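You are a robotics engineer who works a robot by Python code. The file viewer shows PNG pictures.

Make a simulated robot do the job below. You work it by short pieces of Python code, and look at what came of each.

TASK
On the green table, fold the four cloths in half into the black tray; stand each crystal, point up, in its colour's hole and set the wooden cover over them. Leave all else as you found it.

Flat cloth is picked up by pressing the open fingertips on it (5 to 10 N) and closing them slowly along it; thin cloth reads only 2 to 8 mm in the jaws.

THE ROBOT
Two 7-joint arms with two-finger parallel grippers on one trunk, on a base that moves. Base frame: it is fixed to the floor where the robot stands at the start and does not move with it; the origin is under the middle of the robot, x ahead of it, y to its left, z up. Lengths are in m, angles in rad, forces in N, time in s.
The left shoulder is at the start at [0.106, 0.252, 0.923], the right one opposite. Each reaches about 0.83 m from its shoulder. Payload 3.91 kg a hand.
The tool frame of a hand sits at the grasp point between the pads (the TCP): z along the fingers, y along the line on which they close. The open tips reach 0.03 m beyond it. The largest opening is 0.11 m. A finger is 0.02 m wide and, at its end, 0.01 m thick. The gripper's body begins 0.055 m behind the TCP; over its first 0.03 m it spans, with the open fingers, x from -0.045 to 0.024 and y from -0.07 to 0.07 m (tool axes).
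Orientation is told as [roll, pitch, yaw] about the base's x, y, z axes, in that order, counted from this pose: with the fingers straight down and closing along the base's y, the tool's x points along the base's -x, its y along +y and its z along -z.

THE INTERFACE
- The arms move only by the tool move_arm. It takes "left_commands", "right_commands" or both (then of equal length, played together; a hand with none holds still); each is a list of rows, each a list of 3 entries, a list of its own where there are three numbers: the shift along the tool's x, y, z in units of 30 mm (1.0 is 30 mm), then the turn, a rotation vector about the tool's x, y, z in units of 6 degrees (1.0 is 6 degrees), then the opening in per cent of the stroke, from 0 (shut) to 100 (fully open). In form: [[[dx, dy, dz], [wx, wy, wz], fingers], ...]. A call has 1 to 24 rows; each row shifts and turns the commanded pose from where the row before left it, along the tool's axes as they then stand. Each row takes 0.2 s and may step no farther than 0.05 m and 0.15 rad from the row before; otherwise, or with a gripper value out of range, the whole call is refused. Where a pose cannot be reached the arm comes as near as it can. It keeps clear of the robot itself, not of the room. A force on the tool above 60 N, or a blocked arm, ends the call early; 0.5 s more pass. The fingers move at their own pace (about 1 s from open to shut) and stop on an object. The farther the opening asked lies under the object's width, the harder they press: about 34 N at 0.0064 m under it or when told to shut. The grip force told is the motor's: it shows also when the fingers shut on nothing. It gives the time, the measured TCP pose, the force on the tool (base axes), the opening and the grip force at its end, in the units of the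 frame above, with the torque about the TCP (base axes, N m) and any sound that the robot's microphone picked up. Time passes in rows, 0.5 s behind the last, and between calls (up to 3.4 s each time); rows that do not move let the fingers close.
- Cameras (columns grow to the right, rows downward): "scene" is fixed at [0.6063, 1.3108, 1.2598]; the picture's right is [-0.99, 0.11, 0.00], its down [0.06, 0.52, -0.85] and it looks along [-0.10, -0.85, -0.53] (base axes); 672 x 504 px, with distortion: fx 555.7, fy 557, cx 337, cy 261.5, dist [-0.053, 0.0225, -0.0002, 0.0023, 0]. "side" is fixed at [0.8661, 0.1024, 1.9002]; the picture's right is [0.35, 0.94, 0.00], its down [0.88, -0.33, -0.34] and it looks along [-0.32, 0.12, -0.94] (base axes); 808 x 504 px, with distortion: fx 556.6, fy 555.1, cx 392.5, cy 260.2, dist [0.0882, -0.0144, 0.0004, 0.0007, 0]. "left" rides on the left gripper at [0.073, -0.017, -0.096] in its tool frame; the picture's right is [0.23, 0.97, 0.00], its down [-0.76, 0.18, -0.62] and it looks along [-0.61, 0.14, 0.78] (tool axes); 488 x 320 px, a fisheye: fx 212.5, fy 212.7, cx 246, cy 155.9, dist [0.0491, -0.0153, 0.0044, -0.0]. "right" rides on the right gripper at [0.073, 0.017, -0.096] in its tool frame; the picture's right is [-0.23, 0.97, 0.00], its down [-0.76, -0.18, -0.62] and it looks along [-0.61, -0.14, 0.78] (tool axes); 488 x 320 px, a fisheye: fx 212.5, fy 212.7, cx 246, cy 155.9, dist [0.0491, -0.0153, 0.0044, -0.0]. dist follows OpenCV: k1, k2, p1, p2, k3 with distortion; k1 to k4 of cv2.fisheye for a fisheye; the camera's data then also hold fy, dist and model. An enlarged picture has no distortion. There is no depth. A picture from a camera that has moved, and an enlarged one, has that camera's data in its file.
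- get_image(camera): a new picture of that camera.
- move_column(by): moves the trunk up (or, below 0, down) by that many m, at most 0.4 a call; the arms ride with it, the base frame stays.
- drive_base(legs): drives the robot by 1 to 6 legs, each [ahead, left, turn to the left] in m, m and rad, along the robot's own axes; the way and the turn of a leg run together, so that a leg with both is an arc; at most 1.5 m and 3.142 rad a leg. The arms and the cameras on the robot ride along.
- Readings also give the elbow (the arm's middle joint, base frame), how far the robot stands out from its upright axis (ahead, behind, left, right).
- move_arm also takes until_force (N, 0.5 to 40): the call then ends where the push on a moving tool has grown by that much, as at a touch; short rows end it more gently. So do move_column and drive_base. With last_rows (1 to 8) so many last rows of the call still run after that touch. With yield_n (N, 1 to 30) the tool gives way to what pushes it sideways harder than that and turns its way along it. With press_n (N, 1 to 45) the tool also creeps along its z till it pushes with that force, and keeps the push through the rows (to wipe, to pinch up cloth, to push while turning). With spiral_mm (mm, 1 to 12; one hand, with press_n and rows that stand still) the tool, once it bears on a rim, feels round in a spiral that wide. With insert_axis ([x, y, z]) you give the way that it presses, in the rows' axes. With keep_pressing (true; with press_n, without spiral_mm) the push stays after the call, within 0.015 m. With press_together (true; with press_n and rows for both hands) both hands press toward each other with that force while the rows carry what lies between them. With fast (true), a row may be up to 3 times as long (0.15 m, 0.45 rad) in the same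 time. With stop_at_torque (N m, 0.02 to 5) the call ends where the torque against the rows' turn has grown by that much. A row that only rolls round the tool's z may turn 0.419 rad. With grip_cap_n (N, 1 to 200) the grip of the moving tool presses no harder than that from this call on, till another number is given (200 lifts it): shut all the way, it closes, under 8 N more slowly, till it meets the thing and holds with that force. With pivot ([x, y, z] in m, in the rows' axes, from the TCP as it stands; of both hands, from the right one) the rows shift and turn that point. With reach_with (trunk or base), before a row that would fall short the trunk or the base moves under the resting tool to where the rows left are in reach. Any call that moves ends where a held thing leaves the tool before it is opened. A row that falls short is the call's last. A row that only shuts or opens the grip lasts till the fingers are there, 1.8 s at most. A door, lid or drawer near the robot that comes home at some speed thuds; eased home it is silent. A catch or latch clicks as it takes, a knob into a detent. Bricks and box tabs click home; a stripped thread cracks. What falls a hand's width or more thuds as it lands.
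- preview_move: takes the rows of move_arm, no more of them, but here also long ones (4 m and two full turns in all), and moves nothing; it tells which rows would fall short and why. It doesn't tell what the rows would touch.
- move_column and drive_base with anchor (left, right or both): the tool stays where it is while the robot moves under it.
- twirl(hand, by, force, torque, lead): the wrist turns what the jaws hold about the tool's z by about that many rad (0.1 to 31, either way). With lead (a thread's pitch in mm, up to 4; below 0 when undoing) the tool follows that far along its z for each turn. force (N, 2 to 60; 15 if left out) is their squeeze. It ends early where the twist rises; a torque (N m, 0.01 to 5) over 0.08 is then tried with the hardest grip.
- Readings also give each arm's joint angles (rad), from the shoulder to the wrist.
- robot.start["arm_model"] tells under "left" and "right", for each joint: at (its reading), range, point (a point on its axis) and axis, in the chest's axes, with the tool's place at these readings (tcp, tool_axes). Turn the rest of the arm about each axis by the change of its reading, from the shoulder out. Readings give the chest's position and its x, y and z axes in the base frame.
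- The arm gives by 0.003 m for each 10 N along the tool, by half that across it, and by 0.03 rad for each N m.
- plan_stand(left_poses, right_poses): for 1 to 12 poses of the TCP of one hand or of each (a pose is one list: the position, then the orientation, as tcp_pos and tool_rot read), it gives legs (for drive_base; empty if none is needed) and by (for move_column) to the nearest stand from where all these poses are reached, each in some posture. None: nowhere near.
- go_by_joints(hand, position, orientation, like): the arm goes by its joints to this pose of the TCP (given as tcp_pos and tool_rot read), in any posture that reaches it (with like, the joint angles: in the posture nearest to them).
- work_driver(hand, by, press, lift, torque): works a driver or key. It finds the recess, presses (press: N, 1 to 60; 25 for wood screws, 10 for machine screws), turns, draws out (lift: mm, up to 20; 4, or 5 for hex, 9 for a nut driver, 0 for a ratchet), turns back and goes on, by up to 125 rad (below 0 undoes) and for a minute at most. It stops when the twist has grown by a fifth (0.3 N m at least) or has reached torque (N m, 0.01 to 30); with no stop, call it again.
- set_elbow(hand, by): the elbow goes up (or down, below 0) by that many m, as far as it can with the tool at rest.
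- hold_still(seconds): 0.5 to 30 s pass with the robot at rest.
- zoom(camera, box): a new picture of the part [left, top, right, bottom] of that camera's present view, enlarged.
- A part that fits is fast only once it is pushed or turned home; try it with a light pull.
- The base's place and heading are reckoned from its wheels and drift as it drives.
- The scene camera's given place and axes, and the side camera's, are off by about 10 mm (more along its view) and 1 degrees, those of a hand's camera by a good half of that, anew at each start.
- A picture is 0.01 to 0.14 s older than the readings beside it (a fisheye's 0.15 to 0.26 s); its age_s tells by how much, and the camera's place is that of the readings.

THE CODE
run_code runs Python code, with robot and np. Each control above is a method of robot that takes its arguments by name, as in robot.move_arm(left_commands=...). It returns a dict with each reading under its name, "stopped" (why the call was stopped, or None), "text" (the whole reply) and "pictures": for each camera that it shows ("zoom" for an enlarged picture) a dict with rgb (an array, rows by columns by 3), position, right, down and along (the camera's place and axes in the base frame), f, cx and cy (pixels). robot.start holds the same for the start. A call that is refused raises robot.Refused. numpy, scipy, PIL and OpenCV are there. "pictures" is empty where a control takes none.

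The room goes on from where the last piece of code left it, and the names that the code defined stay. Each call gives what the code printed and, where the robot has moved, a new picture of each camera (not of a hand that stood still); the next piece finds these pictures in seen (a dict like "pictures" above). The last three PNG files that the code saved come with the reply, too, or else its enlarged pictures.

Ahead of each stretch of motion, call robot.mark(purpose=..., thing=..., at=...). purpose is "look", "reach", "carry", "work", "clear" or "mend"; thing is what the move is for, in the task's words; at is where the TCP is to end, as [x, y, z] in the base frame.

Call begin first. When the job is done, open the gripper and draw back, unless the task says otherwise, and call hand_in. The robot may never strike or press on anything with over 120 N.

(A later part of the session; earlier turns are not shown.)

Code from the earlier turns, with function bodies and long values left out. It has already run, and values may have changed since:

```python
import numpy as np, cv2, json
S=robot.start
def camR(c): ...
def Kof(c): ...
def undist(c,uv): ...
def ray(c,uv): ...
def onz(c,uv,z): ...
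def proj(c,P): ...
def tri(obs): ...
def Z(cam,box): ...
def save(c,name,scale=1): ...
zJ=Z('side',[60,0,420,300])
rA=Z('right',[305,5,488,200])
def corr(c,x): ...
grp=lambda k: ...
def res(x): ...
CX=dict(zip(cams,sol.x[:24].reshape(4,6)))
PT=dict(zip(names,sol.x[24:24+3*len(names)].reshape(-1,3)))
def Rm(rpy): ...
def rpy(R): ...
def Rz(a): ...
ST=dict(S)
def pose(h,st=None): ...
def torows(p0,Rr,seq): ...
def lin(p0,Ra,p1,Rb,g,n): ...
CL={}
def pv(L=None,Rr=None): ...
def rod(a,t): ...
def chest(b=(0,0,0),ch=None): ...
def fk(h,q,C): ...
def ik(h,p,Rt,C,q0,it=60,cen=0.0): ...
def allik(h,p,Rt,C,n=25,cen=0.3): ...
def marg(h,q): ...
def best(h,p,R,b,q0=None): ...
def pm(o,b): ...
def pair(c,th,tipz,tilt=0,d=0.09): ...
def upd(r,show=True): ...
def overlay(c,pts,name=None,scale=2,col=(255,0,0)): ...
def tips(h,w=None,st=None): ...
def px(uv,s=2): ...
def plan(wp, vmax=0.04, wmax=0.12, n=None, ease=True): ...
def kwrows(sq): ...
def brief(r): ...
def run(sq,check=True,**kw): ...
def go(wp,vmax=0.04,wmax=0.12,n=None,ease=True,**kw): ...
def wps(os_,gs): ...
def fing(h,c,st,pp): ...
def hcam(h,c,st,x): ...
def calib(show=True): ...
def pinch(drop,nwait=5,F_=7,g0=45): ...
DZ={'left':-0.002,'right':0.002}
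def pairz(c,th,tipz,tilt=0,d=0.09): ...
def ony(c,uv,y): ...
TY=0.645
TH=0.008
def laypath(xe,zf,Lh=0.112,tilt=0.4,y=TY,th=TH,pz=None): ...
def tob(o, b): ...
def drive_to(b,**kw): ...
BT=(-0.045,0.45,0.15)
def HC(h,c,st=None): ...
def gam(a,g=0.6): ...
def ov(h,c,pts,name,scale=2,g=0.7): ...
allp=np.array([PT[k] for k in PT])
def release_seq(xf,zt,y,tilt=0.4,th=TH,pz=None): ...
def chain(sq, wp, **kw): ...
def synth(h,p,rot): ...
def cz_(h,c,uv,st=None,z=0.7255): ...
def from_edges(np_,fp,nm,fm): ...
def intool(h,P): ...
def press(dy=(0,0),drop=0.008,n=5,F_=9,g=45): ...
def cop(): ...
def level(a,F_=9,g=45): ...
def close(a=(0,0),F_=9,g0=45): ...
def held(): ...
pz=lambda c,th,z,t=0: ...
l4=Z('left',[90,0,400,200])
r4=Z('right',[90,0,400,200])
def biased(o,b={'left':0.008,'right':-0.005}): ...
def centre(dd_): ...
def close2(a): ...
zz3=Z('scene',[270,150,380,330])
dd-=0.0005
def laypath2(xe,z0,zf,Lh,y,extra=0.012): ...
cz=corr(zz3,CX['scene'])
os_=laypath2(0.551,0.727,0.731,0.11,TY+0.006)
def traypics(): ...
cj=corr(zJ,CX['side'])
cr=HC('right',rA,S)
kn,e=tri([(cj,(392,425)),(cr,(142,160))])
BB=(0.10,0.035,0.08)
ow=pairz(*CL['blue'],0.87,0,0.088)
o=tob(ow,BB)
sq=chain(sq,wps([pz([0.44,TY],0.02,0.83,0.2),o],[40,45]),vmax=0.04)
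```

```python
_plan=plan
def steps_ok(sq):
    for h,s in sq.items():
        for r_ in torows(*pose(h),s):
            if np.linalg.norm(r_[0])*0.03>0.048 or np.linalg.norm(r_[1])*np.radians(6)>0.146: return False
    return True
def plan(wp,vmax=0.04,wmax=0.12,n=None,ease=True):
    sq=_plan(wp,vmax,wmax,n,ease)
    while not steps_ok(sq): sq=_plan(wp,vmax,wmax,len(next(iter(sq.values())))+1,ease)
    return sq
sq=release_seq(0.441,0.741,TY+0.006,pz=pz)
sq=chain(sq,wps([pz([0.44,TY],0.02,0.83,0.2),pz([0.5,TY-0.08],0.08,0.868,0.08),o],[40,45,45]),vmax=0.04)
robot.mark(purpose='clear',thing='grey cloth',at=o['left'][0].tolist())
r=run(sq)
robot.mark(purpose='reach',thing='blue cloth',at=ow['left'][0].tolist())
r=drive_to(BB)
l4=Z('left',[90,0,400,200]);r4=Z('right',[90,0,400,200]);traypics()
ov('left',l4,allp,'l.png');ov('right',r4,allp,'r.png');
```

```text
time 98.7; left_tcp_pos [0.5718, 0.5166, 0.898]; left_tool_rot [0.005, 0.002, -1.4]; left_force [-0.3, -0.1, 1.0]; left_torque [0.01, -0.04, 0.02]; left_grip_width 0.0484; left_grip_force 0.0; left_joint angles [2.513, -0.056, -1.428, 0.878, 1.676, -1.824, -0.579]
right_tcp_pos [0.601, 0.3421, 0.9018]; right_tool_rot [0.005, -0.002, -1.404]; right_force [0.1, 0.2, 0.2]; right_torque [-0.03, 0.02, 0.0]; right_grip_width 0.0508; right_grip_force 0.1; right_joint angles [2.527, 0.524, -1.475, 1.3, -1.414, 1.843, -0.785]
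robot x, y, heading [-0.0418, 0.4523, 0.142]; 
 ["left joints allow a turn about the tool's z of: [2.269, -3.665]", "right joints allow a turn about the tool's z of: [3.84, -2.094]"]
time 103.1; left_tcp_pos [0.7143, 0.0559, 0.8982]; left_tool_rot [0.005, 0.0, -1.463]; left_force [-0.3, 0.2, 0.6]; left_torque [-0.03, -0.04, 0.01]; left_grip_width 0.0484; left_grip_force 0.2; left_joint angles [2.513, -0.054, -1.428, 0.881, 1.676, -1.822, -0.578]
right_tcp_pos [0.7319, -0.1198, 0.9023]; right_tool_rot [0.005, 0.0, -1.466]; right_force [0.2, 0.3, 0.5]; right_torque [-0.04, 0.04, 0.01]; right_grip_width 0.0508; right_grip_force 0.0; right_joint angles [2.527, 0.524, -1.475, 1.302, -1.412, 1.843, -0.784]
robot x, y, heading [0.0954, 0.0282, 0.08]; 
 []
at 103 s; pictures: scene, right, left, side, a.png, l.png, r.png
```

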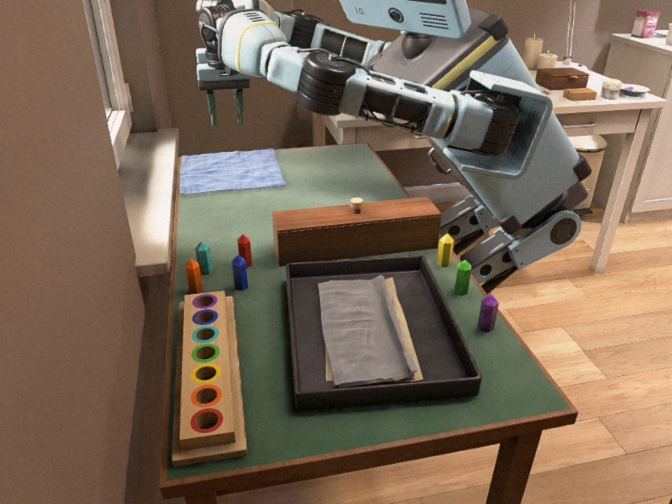

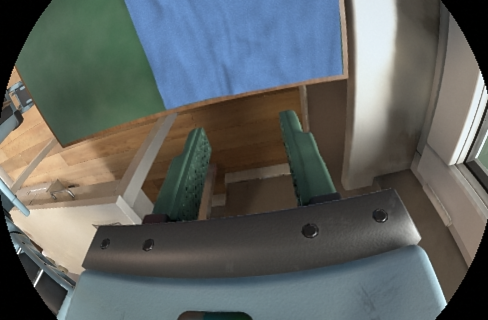

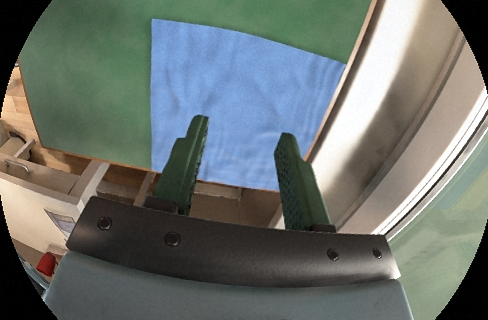

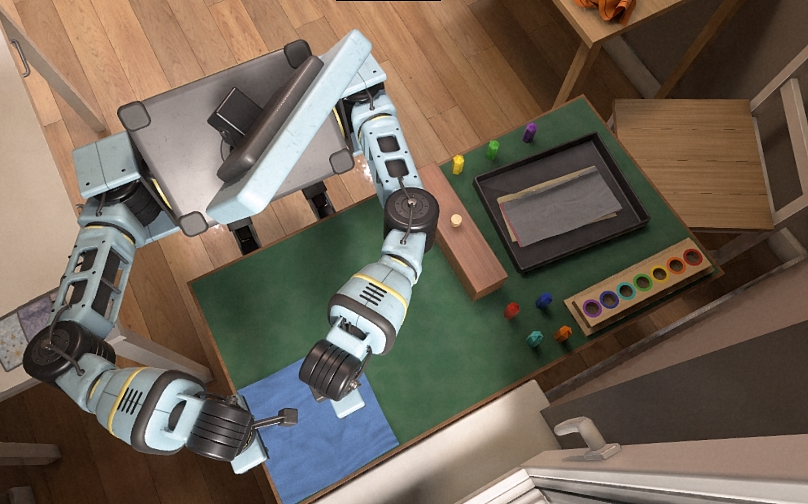

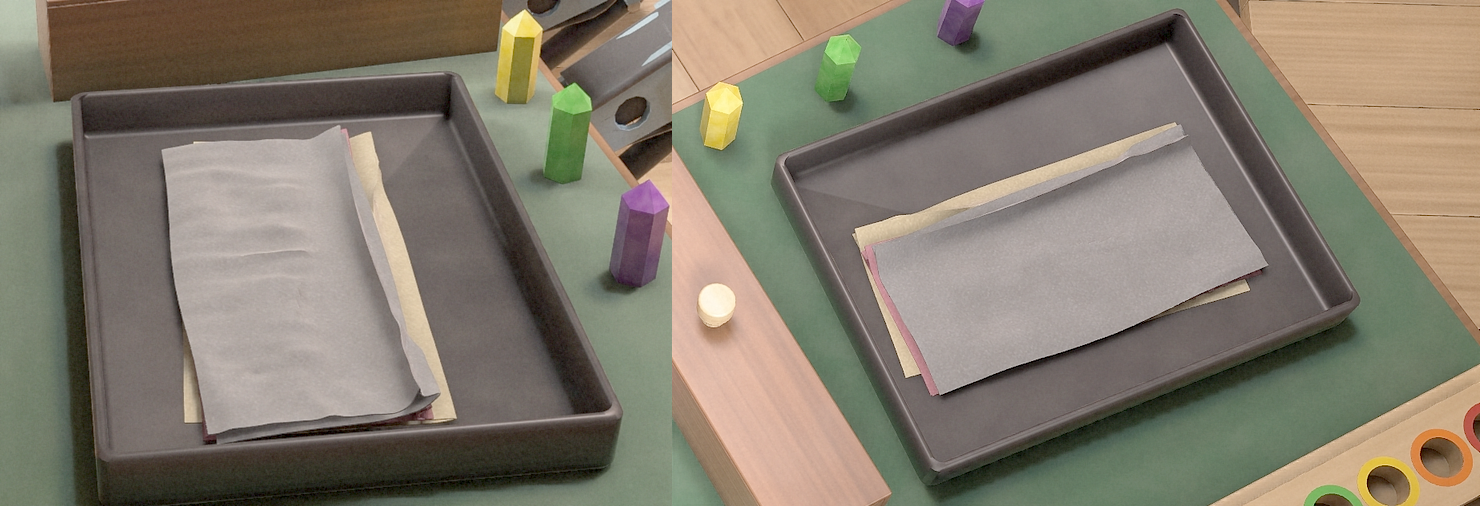

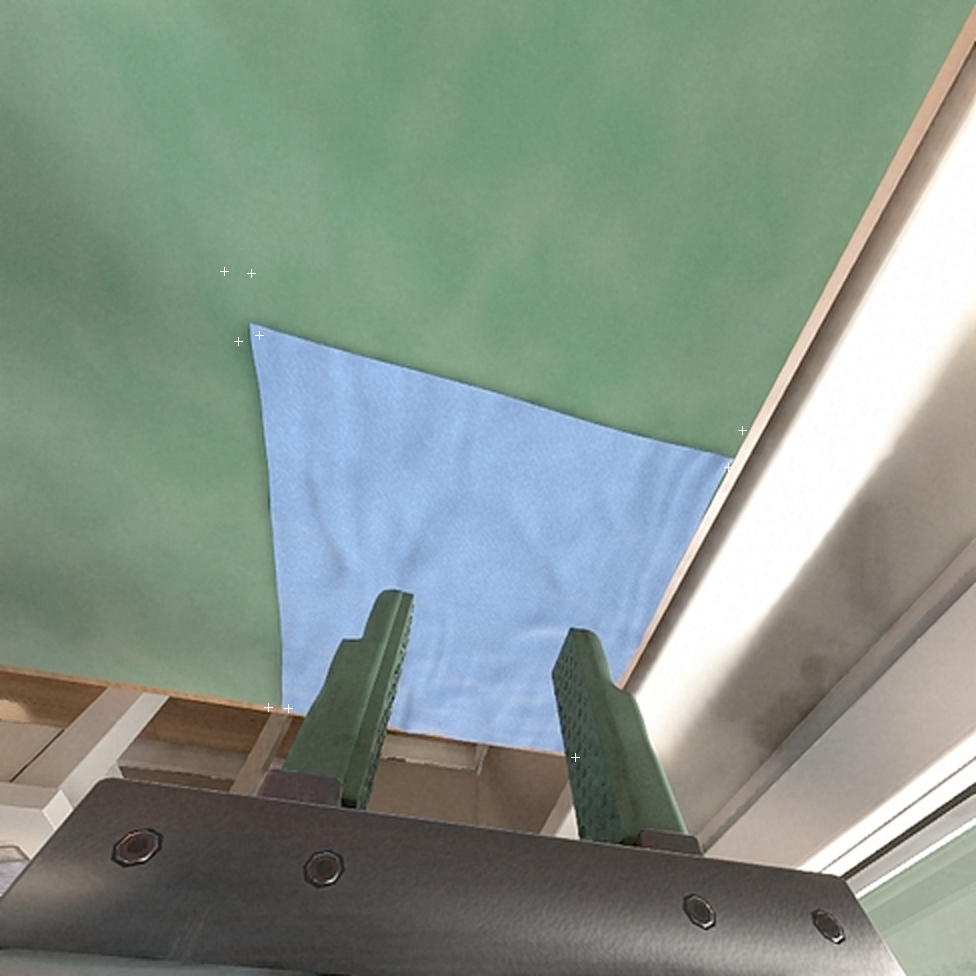

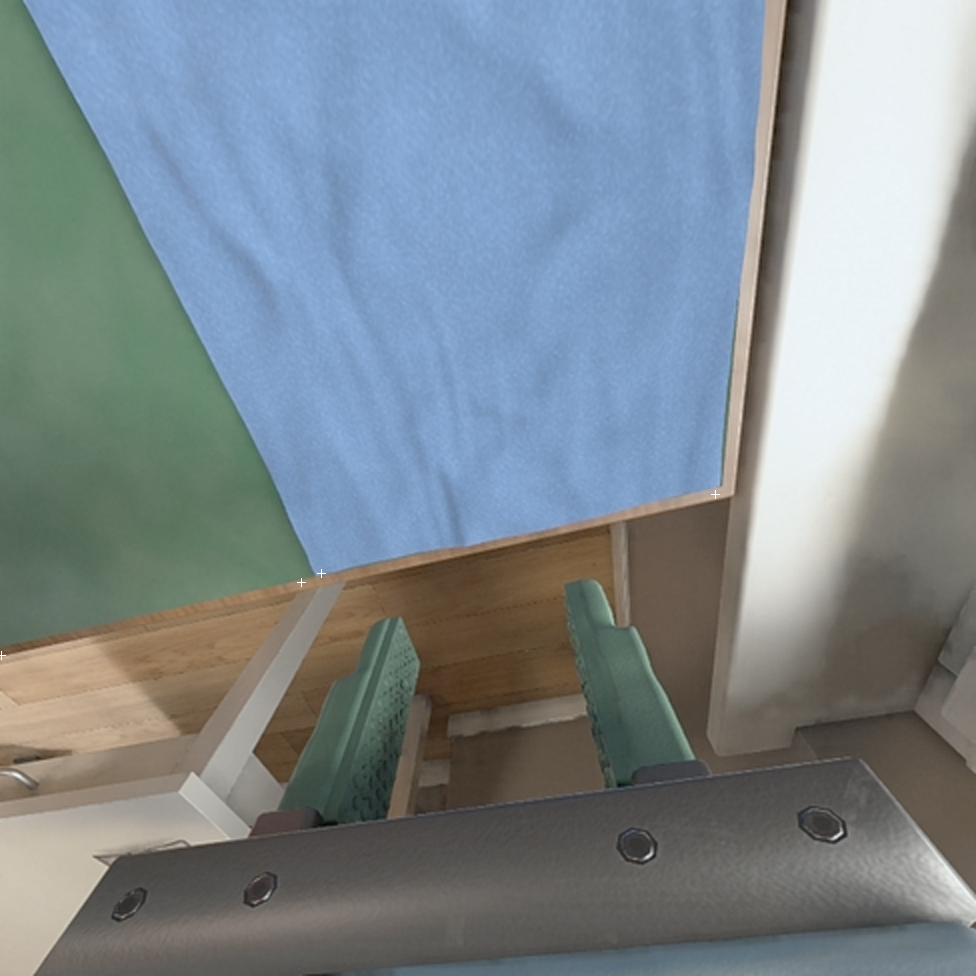

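```python
a=gam(Z('scene',[355,335,435,395])['rgb']);b=gam(Z('side',[545,150,635,215])['rgb']);save(np.hstack([a,b[:506]]),'a.png')
A={k:cz_('left',l4,px(uv)) for k,uv in {'n+':(250,323),'f+':(733,459)}.items()}
B={k:cz_('right',r4,px(uv)) for k,uv in {'n-':(317,575),'f-':(721,486)}.items()}
for D in(A,B):
    for k in D: print(k,D[k],D[k]-PT['blue_'+k])
c,th=from_edges(A['n+'],A['f+'],B['n-'],B['f-']);print(c,th,CL['blue']);c=c+[0.0012,0]
o=biased(pairz(c,th,0.732,0,0.088),{'left':0.012,'right':-0.005})
robot.mark(purpose='reach',thing='blue cloth',at=o['left'][0].tolist())
r=go(wps([pairz(c,th,0.80,0,0.088),o],[45,45]),vmax=0.03)
l5=Z('left',[70,10,420,200]);r5=Z('right',[100,60,420,220])
ov('left',l5,allp,'l.png');ov('right',r5,allp,'r.png');
```

```text
n+ [0.5842 0.0891 0.7235] [-0.0048  0.003  -0.0017]
f+ [0.8368 0.1156 0.7235] [ 0.0016  0.0043 -0.0028]
n- [ 0.6135 -0.161   0.7275] [-0.0026 -0.001   0.0007]
f- [ 0.8659 -0.1346  0.7275] [0.0016 0.0047 0.002 ]
[ 0.7251 -0.0227] 0.11615621851292335 (array([ 0.7261, -0.0255]), np.float64(0.11256818877524666))
time 104.9; left_tcp_pos [0.7162, 0.0646, 0.7596]; left_tool_rot [-0.014, 0.0, -1.454]; left_force [0.0, 0.0, 0.7]; left_torque [0.0, 0.01, 0.02]; left_grip_width 0.0484; left_grip_force 0.0; left_joint angles [2.288, 0.031, -1.513, 1.052, 1.571, -1.639, -0.513]
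right_tcp_pos [0.7366, -0.1107, 0.7637]; right_tool_rot [0.005, 0.0, -1.458]; right_force [-0.1, 0.1, 0.6]; right_torque [-0.02, -0.01, 0.0]; right_grip_width 0.0508; right_grip_force 0.0; right_joint angles [2.307, 0.557, -1.539, 1.412, -1.55, 1.625, -0.745]
robot x, y, heading [0.0955, 0.028, 0.08]; 
 ["left joints allow a turn about the tool's z of: [2.443, -3.491]", "right joints allow a turn about the tool's z of: [3.665, -2.094]"]
at 105 s; pictures: scene, right, left, side, a.png, l.png, r.png
```

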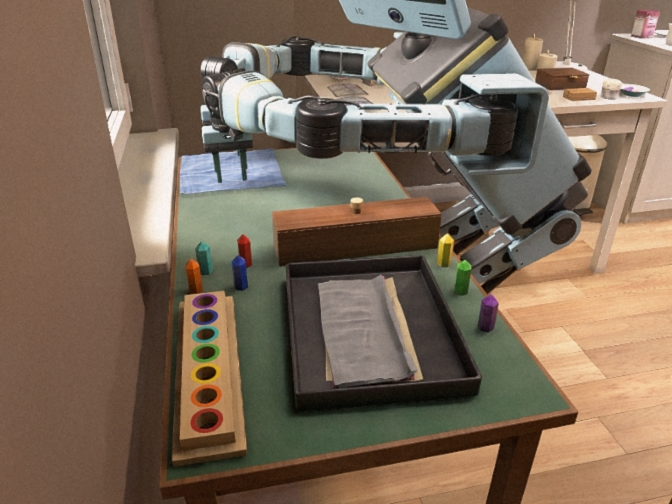

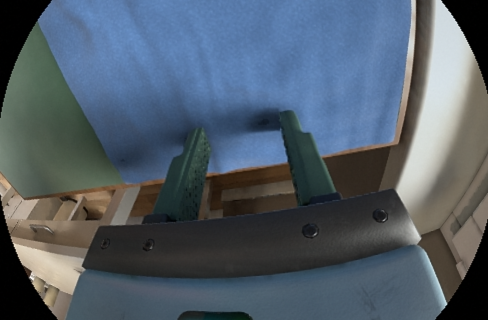

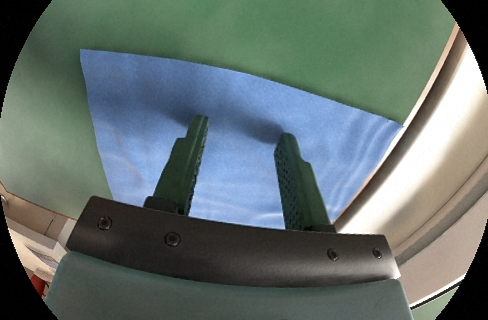

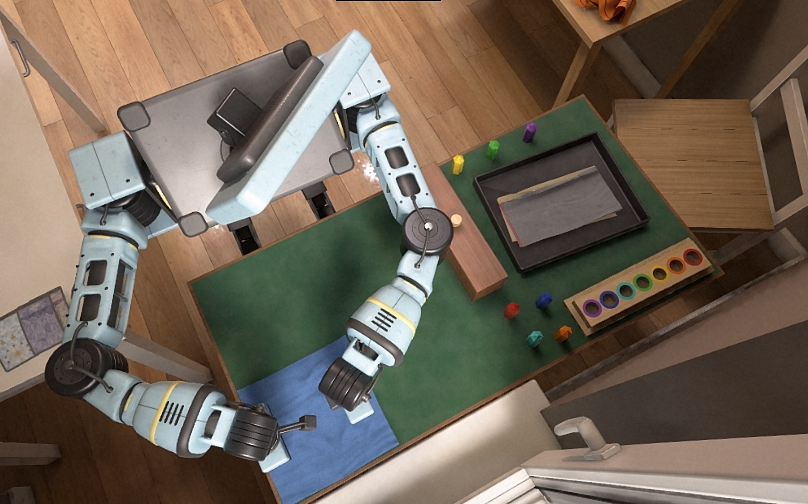

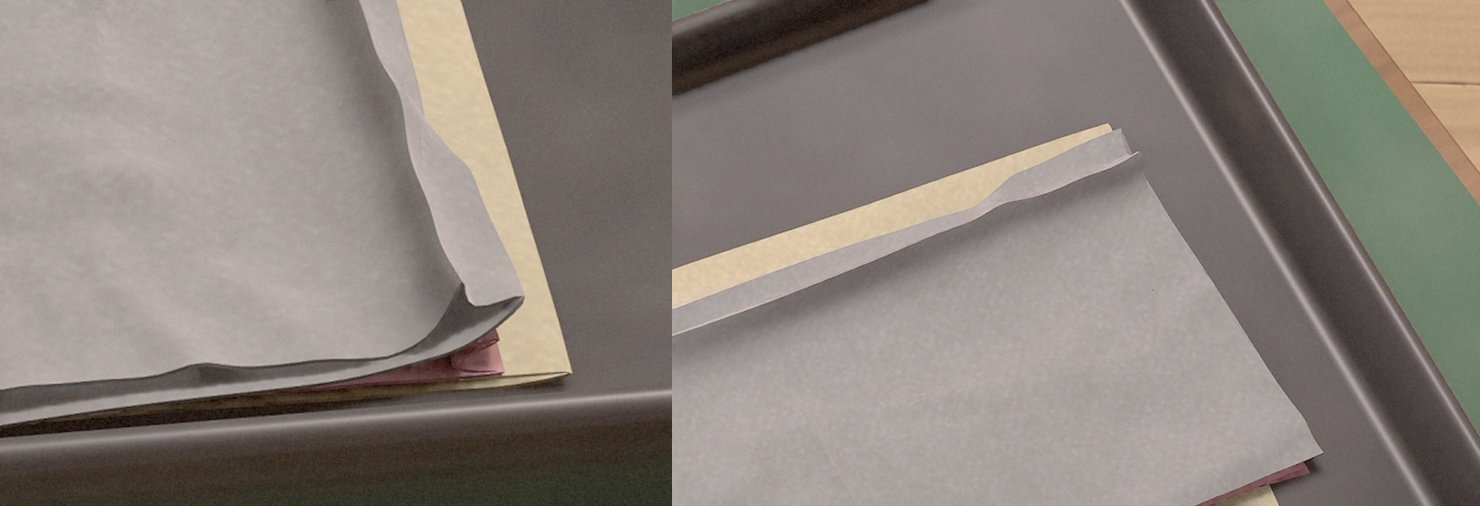

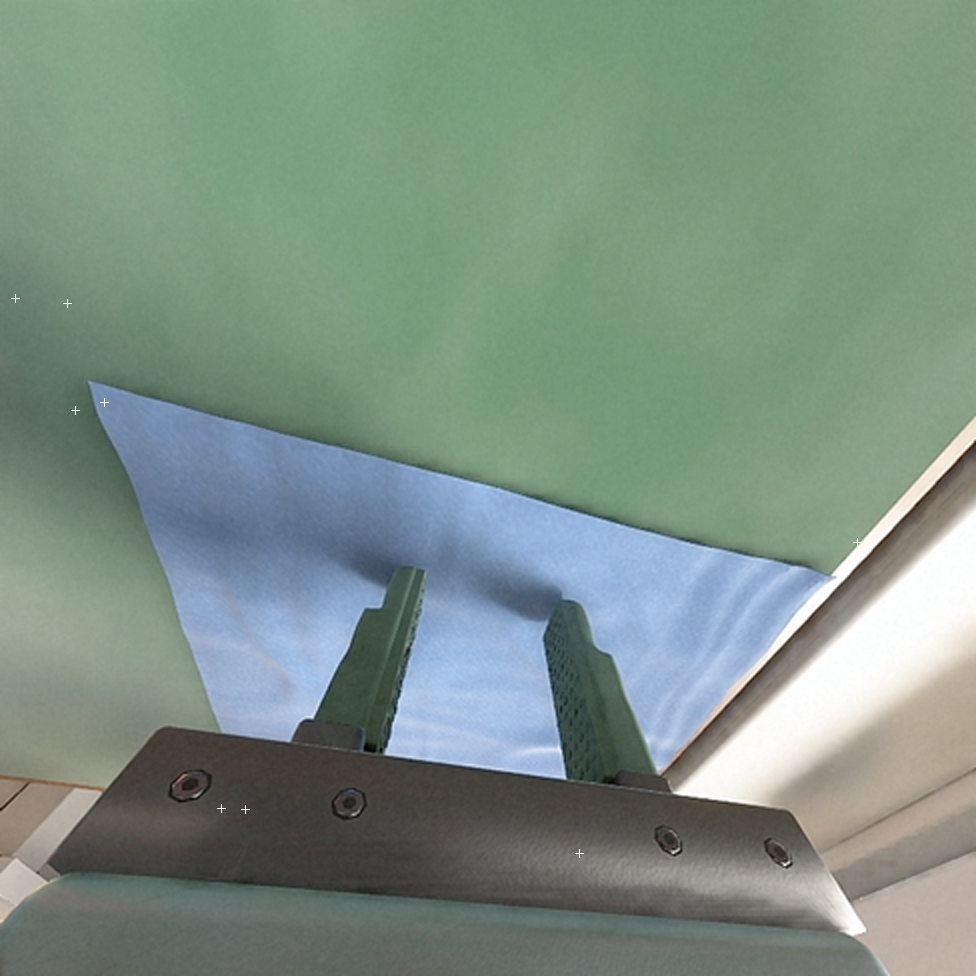

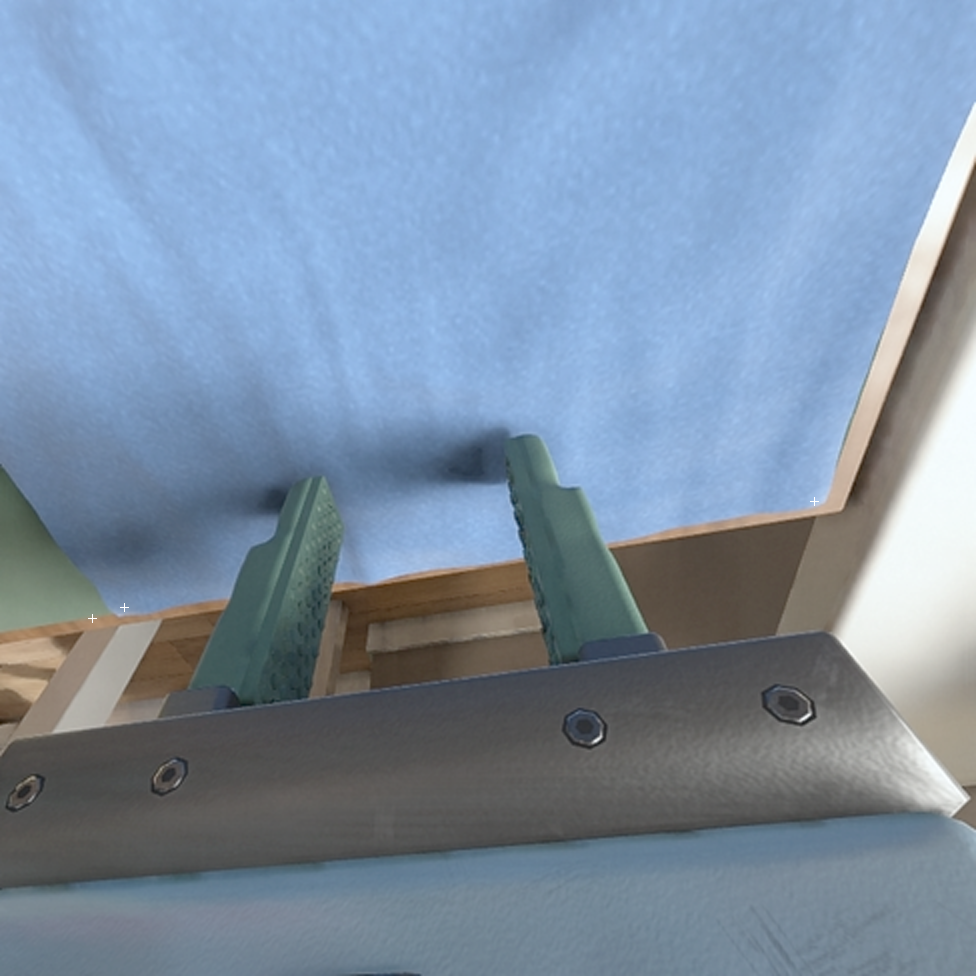

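```python
dy=centre((('left',l5,[(89,381),(835,577),(152,540),(775,640)]),('right',r5,[(113,615),(830,507),(45,525),(866,380)])))
T0={h:(np.array(ST[h+'_force']),np.array(ST[h+'_torque'])) for h in('left','right')}
robot.mark(purpose='work',thing='blue cloth',at=[0.716,0.065,0.75])
r=press(np.clip(dy,-0.004,0.004),0.008,4,8)
```

```text
left [[0.0405, -0.1268, 0.0379], [0.0367, 0.1271, 0.0343], [-0.009, -0.1252, 0.0379], [0.0045, 0.1263, 0.0343]]
right [[-0.038, -0.1315, 0.0355], [-0.0447, 0.1278, 0.0368], [0.0058, -0.1272, 0.0356], [-0.001, 0.1256, 0.0368]]
[0.00034106428990304805, -0.0013528250924632404]
time 106.2; left_tcp_pos [0.716, 0.0642, 0.7502]; left_tool_rot [-0.005, 0.0, -1.454]; left_force [-0.6, 0.4, 8.2]; left_torque [0.06, -0.12, 0.02]; left_grip_width 0.0484; left_grip_force 0.0; left_joint angles [2.271, 0.033, -1.517, 1.061, 1.553, -1.621, -0.506]
right_tcp_pos [0.7344, -0.1107, 0.754]; right_tool_rot [0.009, 0.0, -1.459]; right_force [-1.4, -0.2, 8.4]; right_torque [-0.01, 0.1, 0.01]; right_grip_width 0.0484; right_grip_force 2.2; right_joint angles [2.288, 0.562, -1.541, 1.424, -1.564, 1.607, -0.74]
robot x, y, heading [0.0955, 0.028, 0.08]; 
 ["left joints allow a turn about the tool's z of: [2.443, -3.491]", "right joints allow a turn about the tool's z of: [3.665, -2.269]"]
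left f [ 0.4672 -0.5868 -7.4972] t [-0.1514  0.0323 -0.0002] centre of pressure y 0.020189350878980154 x 0.004307579840386316
right f [-0.1531 -1.2551 -7.8116] t [ 0.0756  0.0263 -0.0098] centre of pressure y -0.00967342512856299 x 0.0033641103189701225
at 106 s; pictures: scene, right, left, side
```

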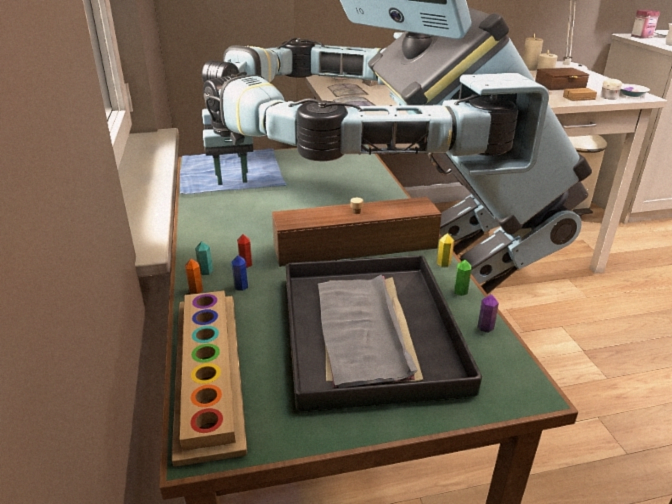

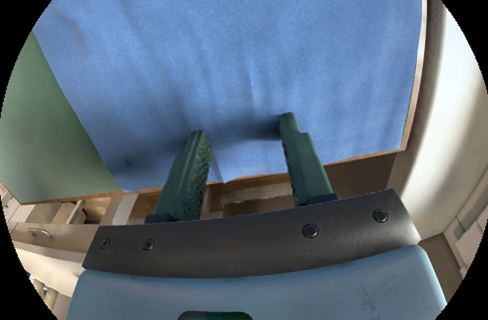

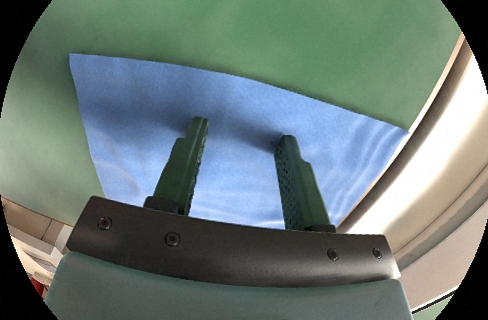

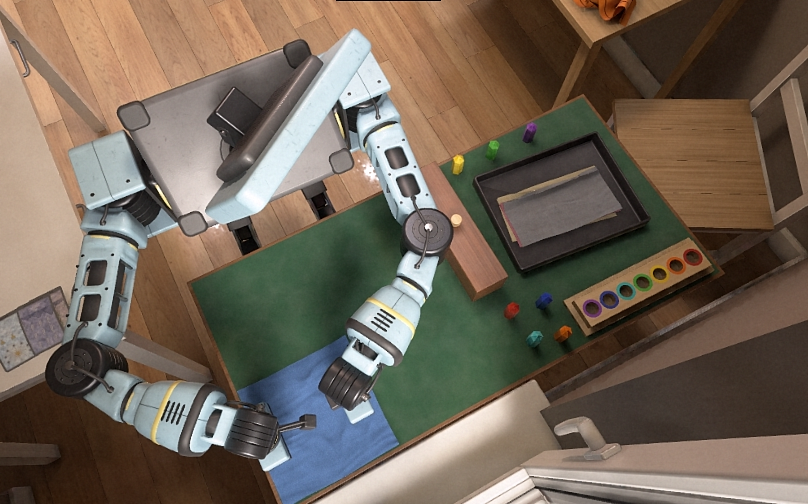

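```python
r=close2((-0.005,0.002))
```

```text
time 114.8; left_tcp_pos [0.7162, 0.0643, 0.7502]; left_tool_rot [-0.003, 0.0, -1.455]; left_force [0.5, -0.3, 7.2]; left_torque [0.07, 0.01, 0.0]; left_grip_width 0.0022; left_grip_force 24.9; left_joint angles [2.269, 0.033, -1.515, 1.063, 1.548, -1.623, -0.508]
right_tcp_pos [0.7346, -0.1104, 0.754]; right_tool_rot [0.005, 0.003, -1.459]; right_force [0.3, -0.5, 9.5]; right_torque [-0.04, 0.03, -0.02]; right_grip_width 0.0022; right_grip_force 18.0; right_joint angles [2.286, 0.56, -1.538, 1.421, -1.562, 1.609, -0.742]
robot x, y, heading [0.0955, 0.028, 0.08]; 
 ["left joints allow a turn about the tool's z of: [2.443, -3.491]", "right joints allow a turn about the tool's z of: [3.665, -2.269]"]
at 115 s; pictures: scene, right, left, side, a.png
```

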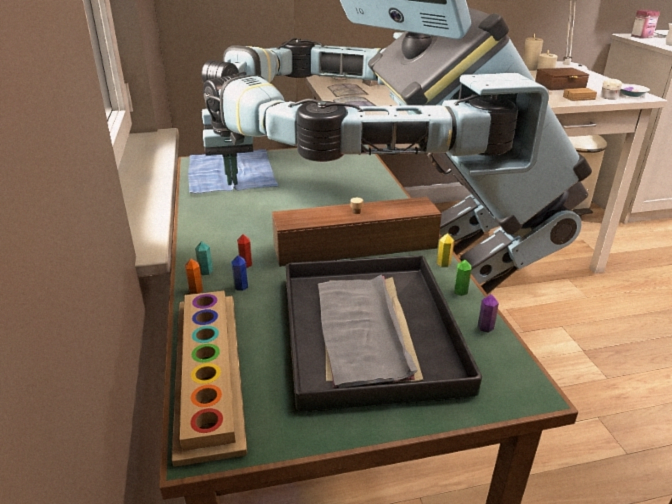

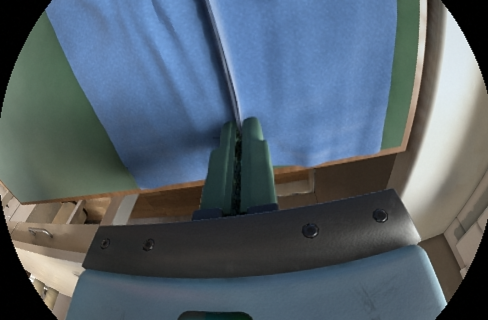

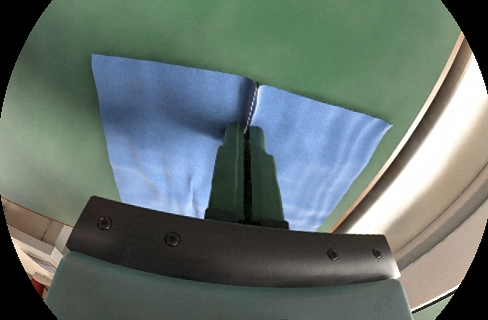

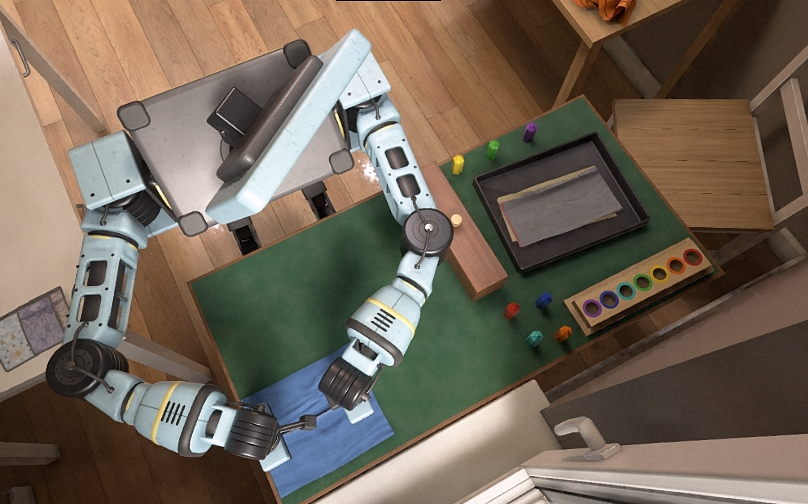

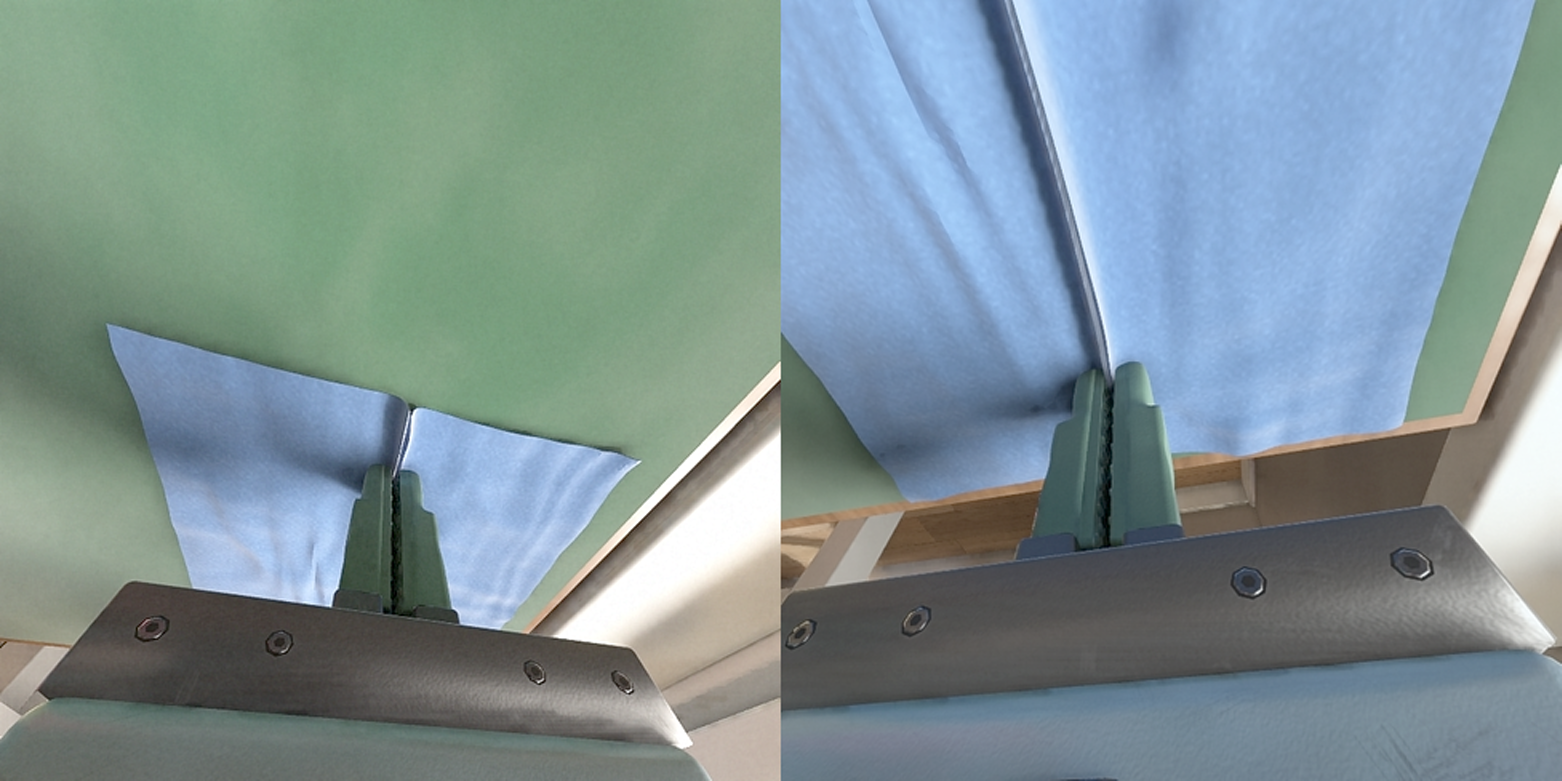

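```python
c,th,dd=held();print(c,th,dd);dd-=0.0005
ow=pz([0.565,TY],TH,0.955,0.2);o=tob(ow,BT)
robot.mark(purpose='carry',thing='blue cloth',at=ow['left'][0].tolist())
r=go(wps([pz(c,th,0.76),pz(c,th,0.85,0.08),pz(c+[-0.006,0.05],th*0.7,0.925,0.18),o],[0]*4),vmax=0.025)
r=drive_to(BT)
zz3=Z('scene',[270,150,380,330]);save(gam(zz3['rgb']),'c.png')
l3=Z('left',[230,0,400,185]);ov('left',l3,allp,'l.png');
```

```text
[ 0.7254 -0.0231] 0.10493653171011079 0.08783315148621276
time 118.7; left_tcp_pos [0.7178, 0.2676, 0.9784]; left_tool_rot [0.193, 0.0, -1.628]; left_force [-0.5, -0.6, 0.6]; left_torque [0.01, -0.03, 0.03]; left_grip_width 0.0022; left_grip_force 25.8; left_joint angles [2.599, 0.473, -1.349, 1.234, 1.616, -1.861, -0.923]
right_tcp_pos [0.7062, 0.0929, 0.9811]; right_tool_rot [0.203, 0.0, -1.627]; right_force [0.3, 0.6, 0.4]; right_torque [0.0, 0.06, 0.01]; right_grip_width 0.0022; right_grip_force 18.8; right_joint angles [2.676, -0.023, -1.424, 0.951, -1.496, 1.826, -0.44]
robot x, y, heading [0.0955, 0.028, 0.08]; 
 ["left joints allow a turn about the tool's z of: [1.92, -3.84]", "right joints allow a turn about the tool's z of: [3.491, -2.443]"]
time 123.1; left_tcp_pos [0.5565, 0.7294, 0.9783]; left_tool_rot [0.192, 0.0, -1.557]; left_force [0.2, 0.3, 0.9]; left_torque [-0.05, 0.07, 0.01]; left_grip_width 0.0022; left_grip_force 25.4; left_joint angles [2.599, 0.473, -1.349, 1.234, 1.616, -1.861, -0.922]
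right_tcp_pos [0.5572, 0.5551, 0.9808]; right_tool_rot [0.203, 0.002, -1.553]; right_force [0.1, 0.2, 0.5]; right_torque [-0.01, 0.04, 0.0]; right_grip_width 0.0022; right_grip_force 18.1; right_joint angles [2.676, -0.024, -1.424, 0.953, -1.496, 1.826, -0.44]
robot x, y, heading [-0.0476, 0.4442, 0.151]; 
 []
at 124 s; pictures: scene, right, left, side, c.png, l.png
```

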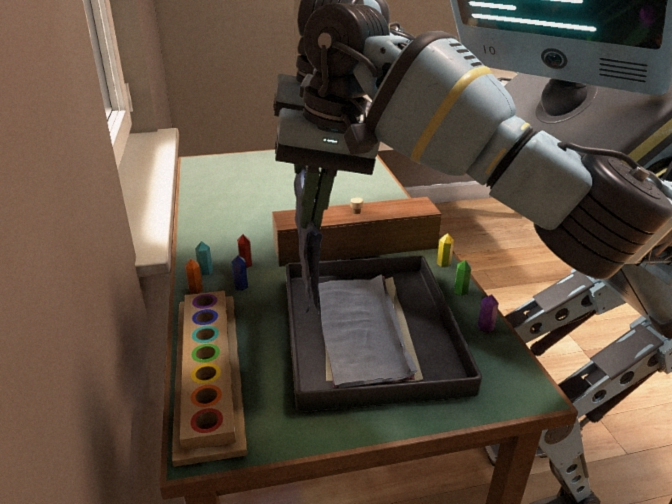

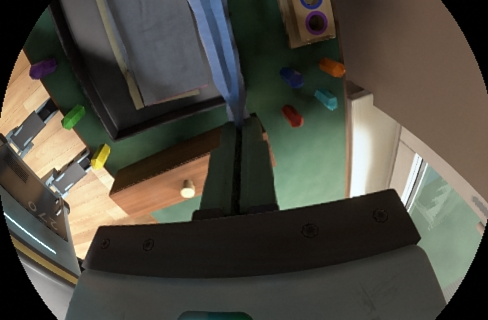

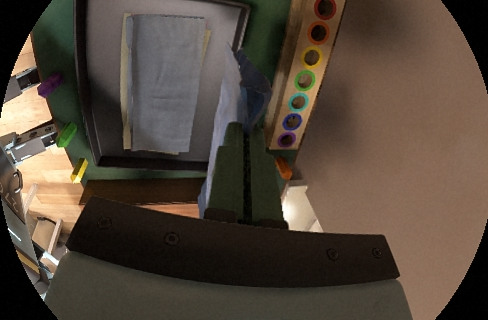

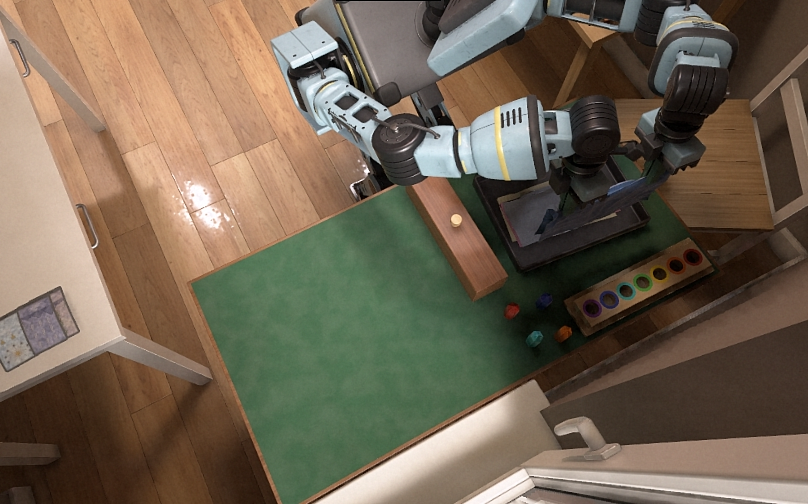

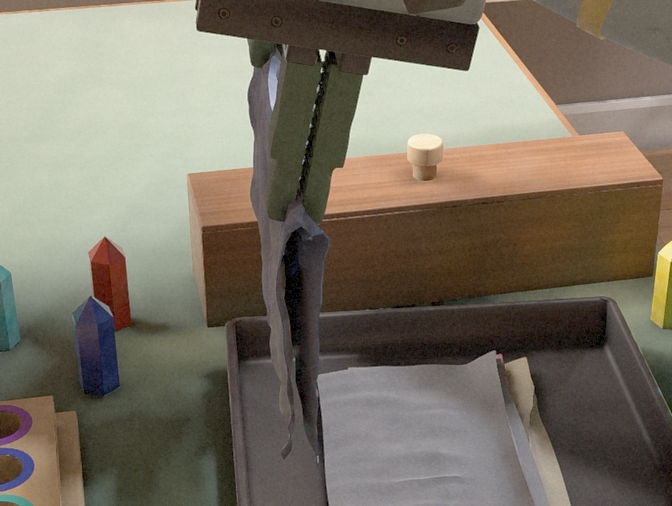

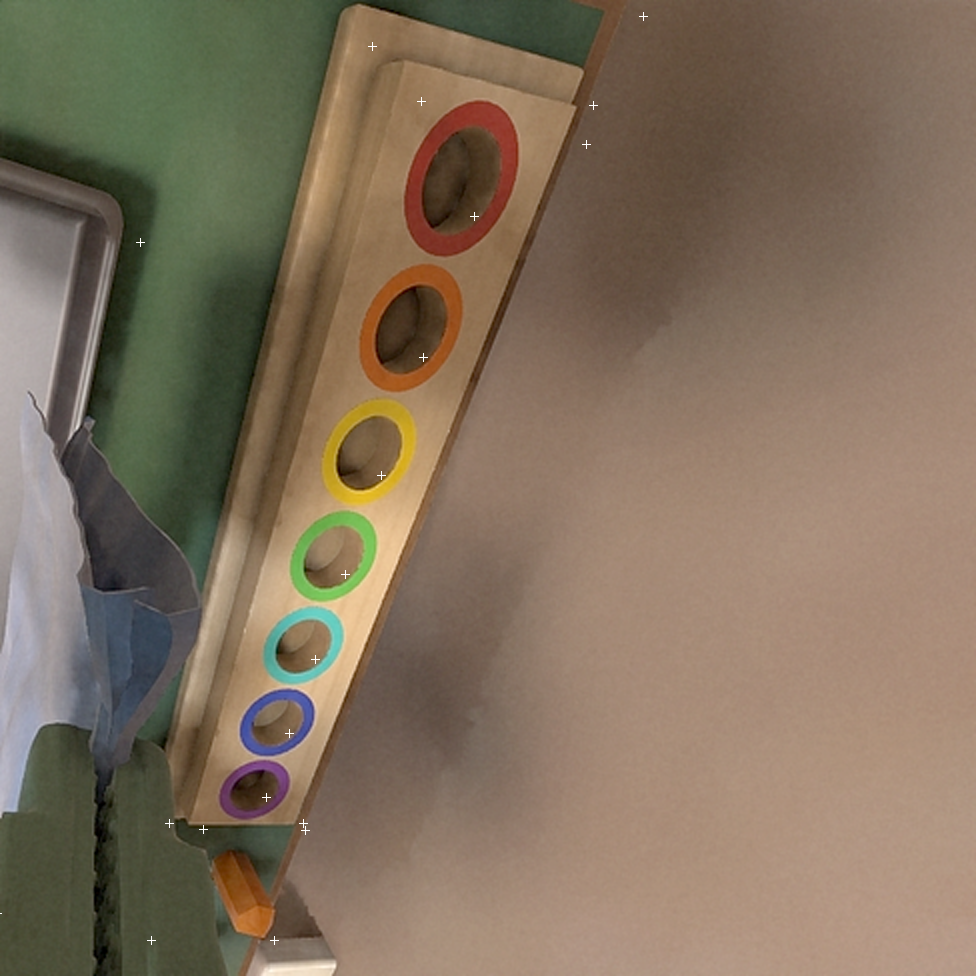

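```python
for k,uv in {'h_red':(462,178),'h_yellow':(369,451),'h_purple':(254,789)}.items(): print(k,onz(HC('left',l3),px(uv),0.7548+DZ['left'])-PT[k])
os_=laypath2(0.544,0.729,0.736,0.11,TY+0.007,extra=0.006)
robot.mark(purpose='carry',thing='blue cloth',at=os_[-1]['left'][0].tolist())
r=go(wps(os_,[0]*6),vmax=0.016)
traypics()
```

```text
h_red [-0.0086  0.008  -0.0022]
h_yellow [-0.0084  0.0071 -0.002 ]
h_purple [-0.0078  0.0031 -0.0021]
time 128.4; left_tcp_pos [0.4211, 0.7396, 0.772]; left_tool_rot [0.398, -0.004, -1.564]; left_force [-0.4, -1.1, 0.8]; left_torque [-0.04, 0.02, 0.0]; left_grip_width 0.0022; left_grip_force 25.3; left_joint angles [2.231, 0.983, -1.447, 2.248, 1.257, -1.478, -0.449]
right_tcp_pos [0.4226, 0.5657, 0.776]; right_tool_rot [0.393, 0.002, -1.562]; right_force [0.3, 1.2, 0.6]; right_torque [0.05, 0.09, 0.03]; right_grip_width 0.0022; right_grip_force 18.6; right_joint angles [2.424, 0.086, -1.63, 1.845, -1.806, 1.611, 0.33]
robot x, y, heading [-0.0476, 0.4444, 0.151]; 
 ["left joints allow a turn about the tool's z of: [2.618, -3.491]", "right joints allow a turn about the tool's z of: [2.793, -3.316]"]
at 128 s; pictures: scene, right, left, side, a.png
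```

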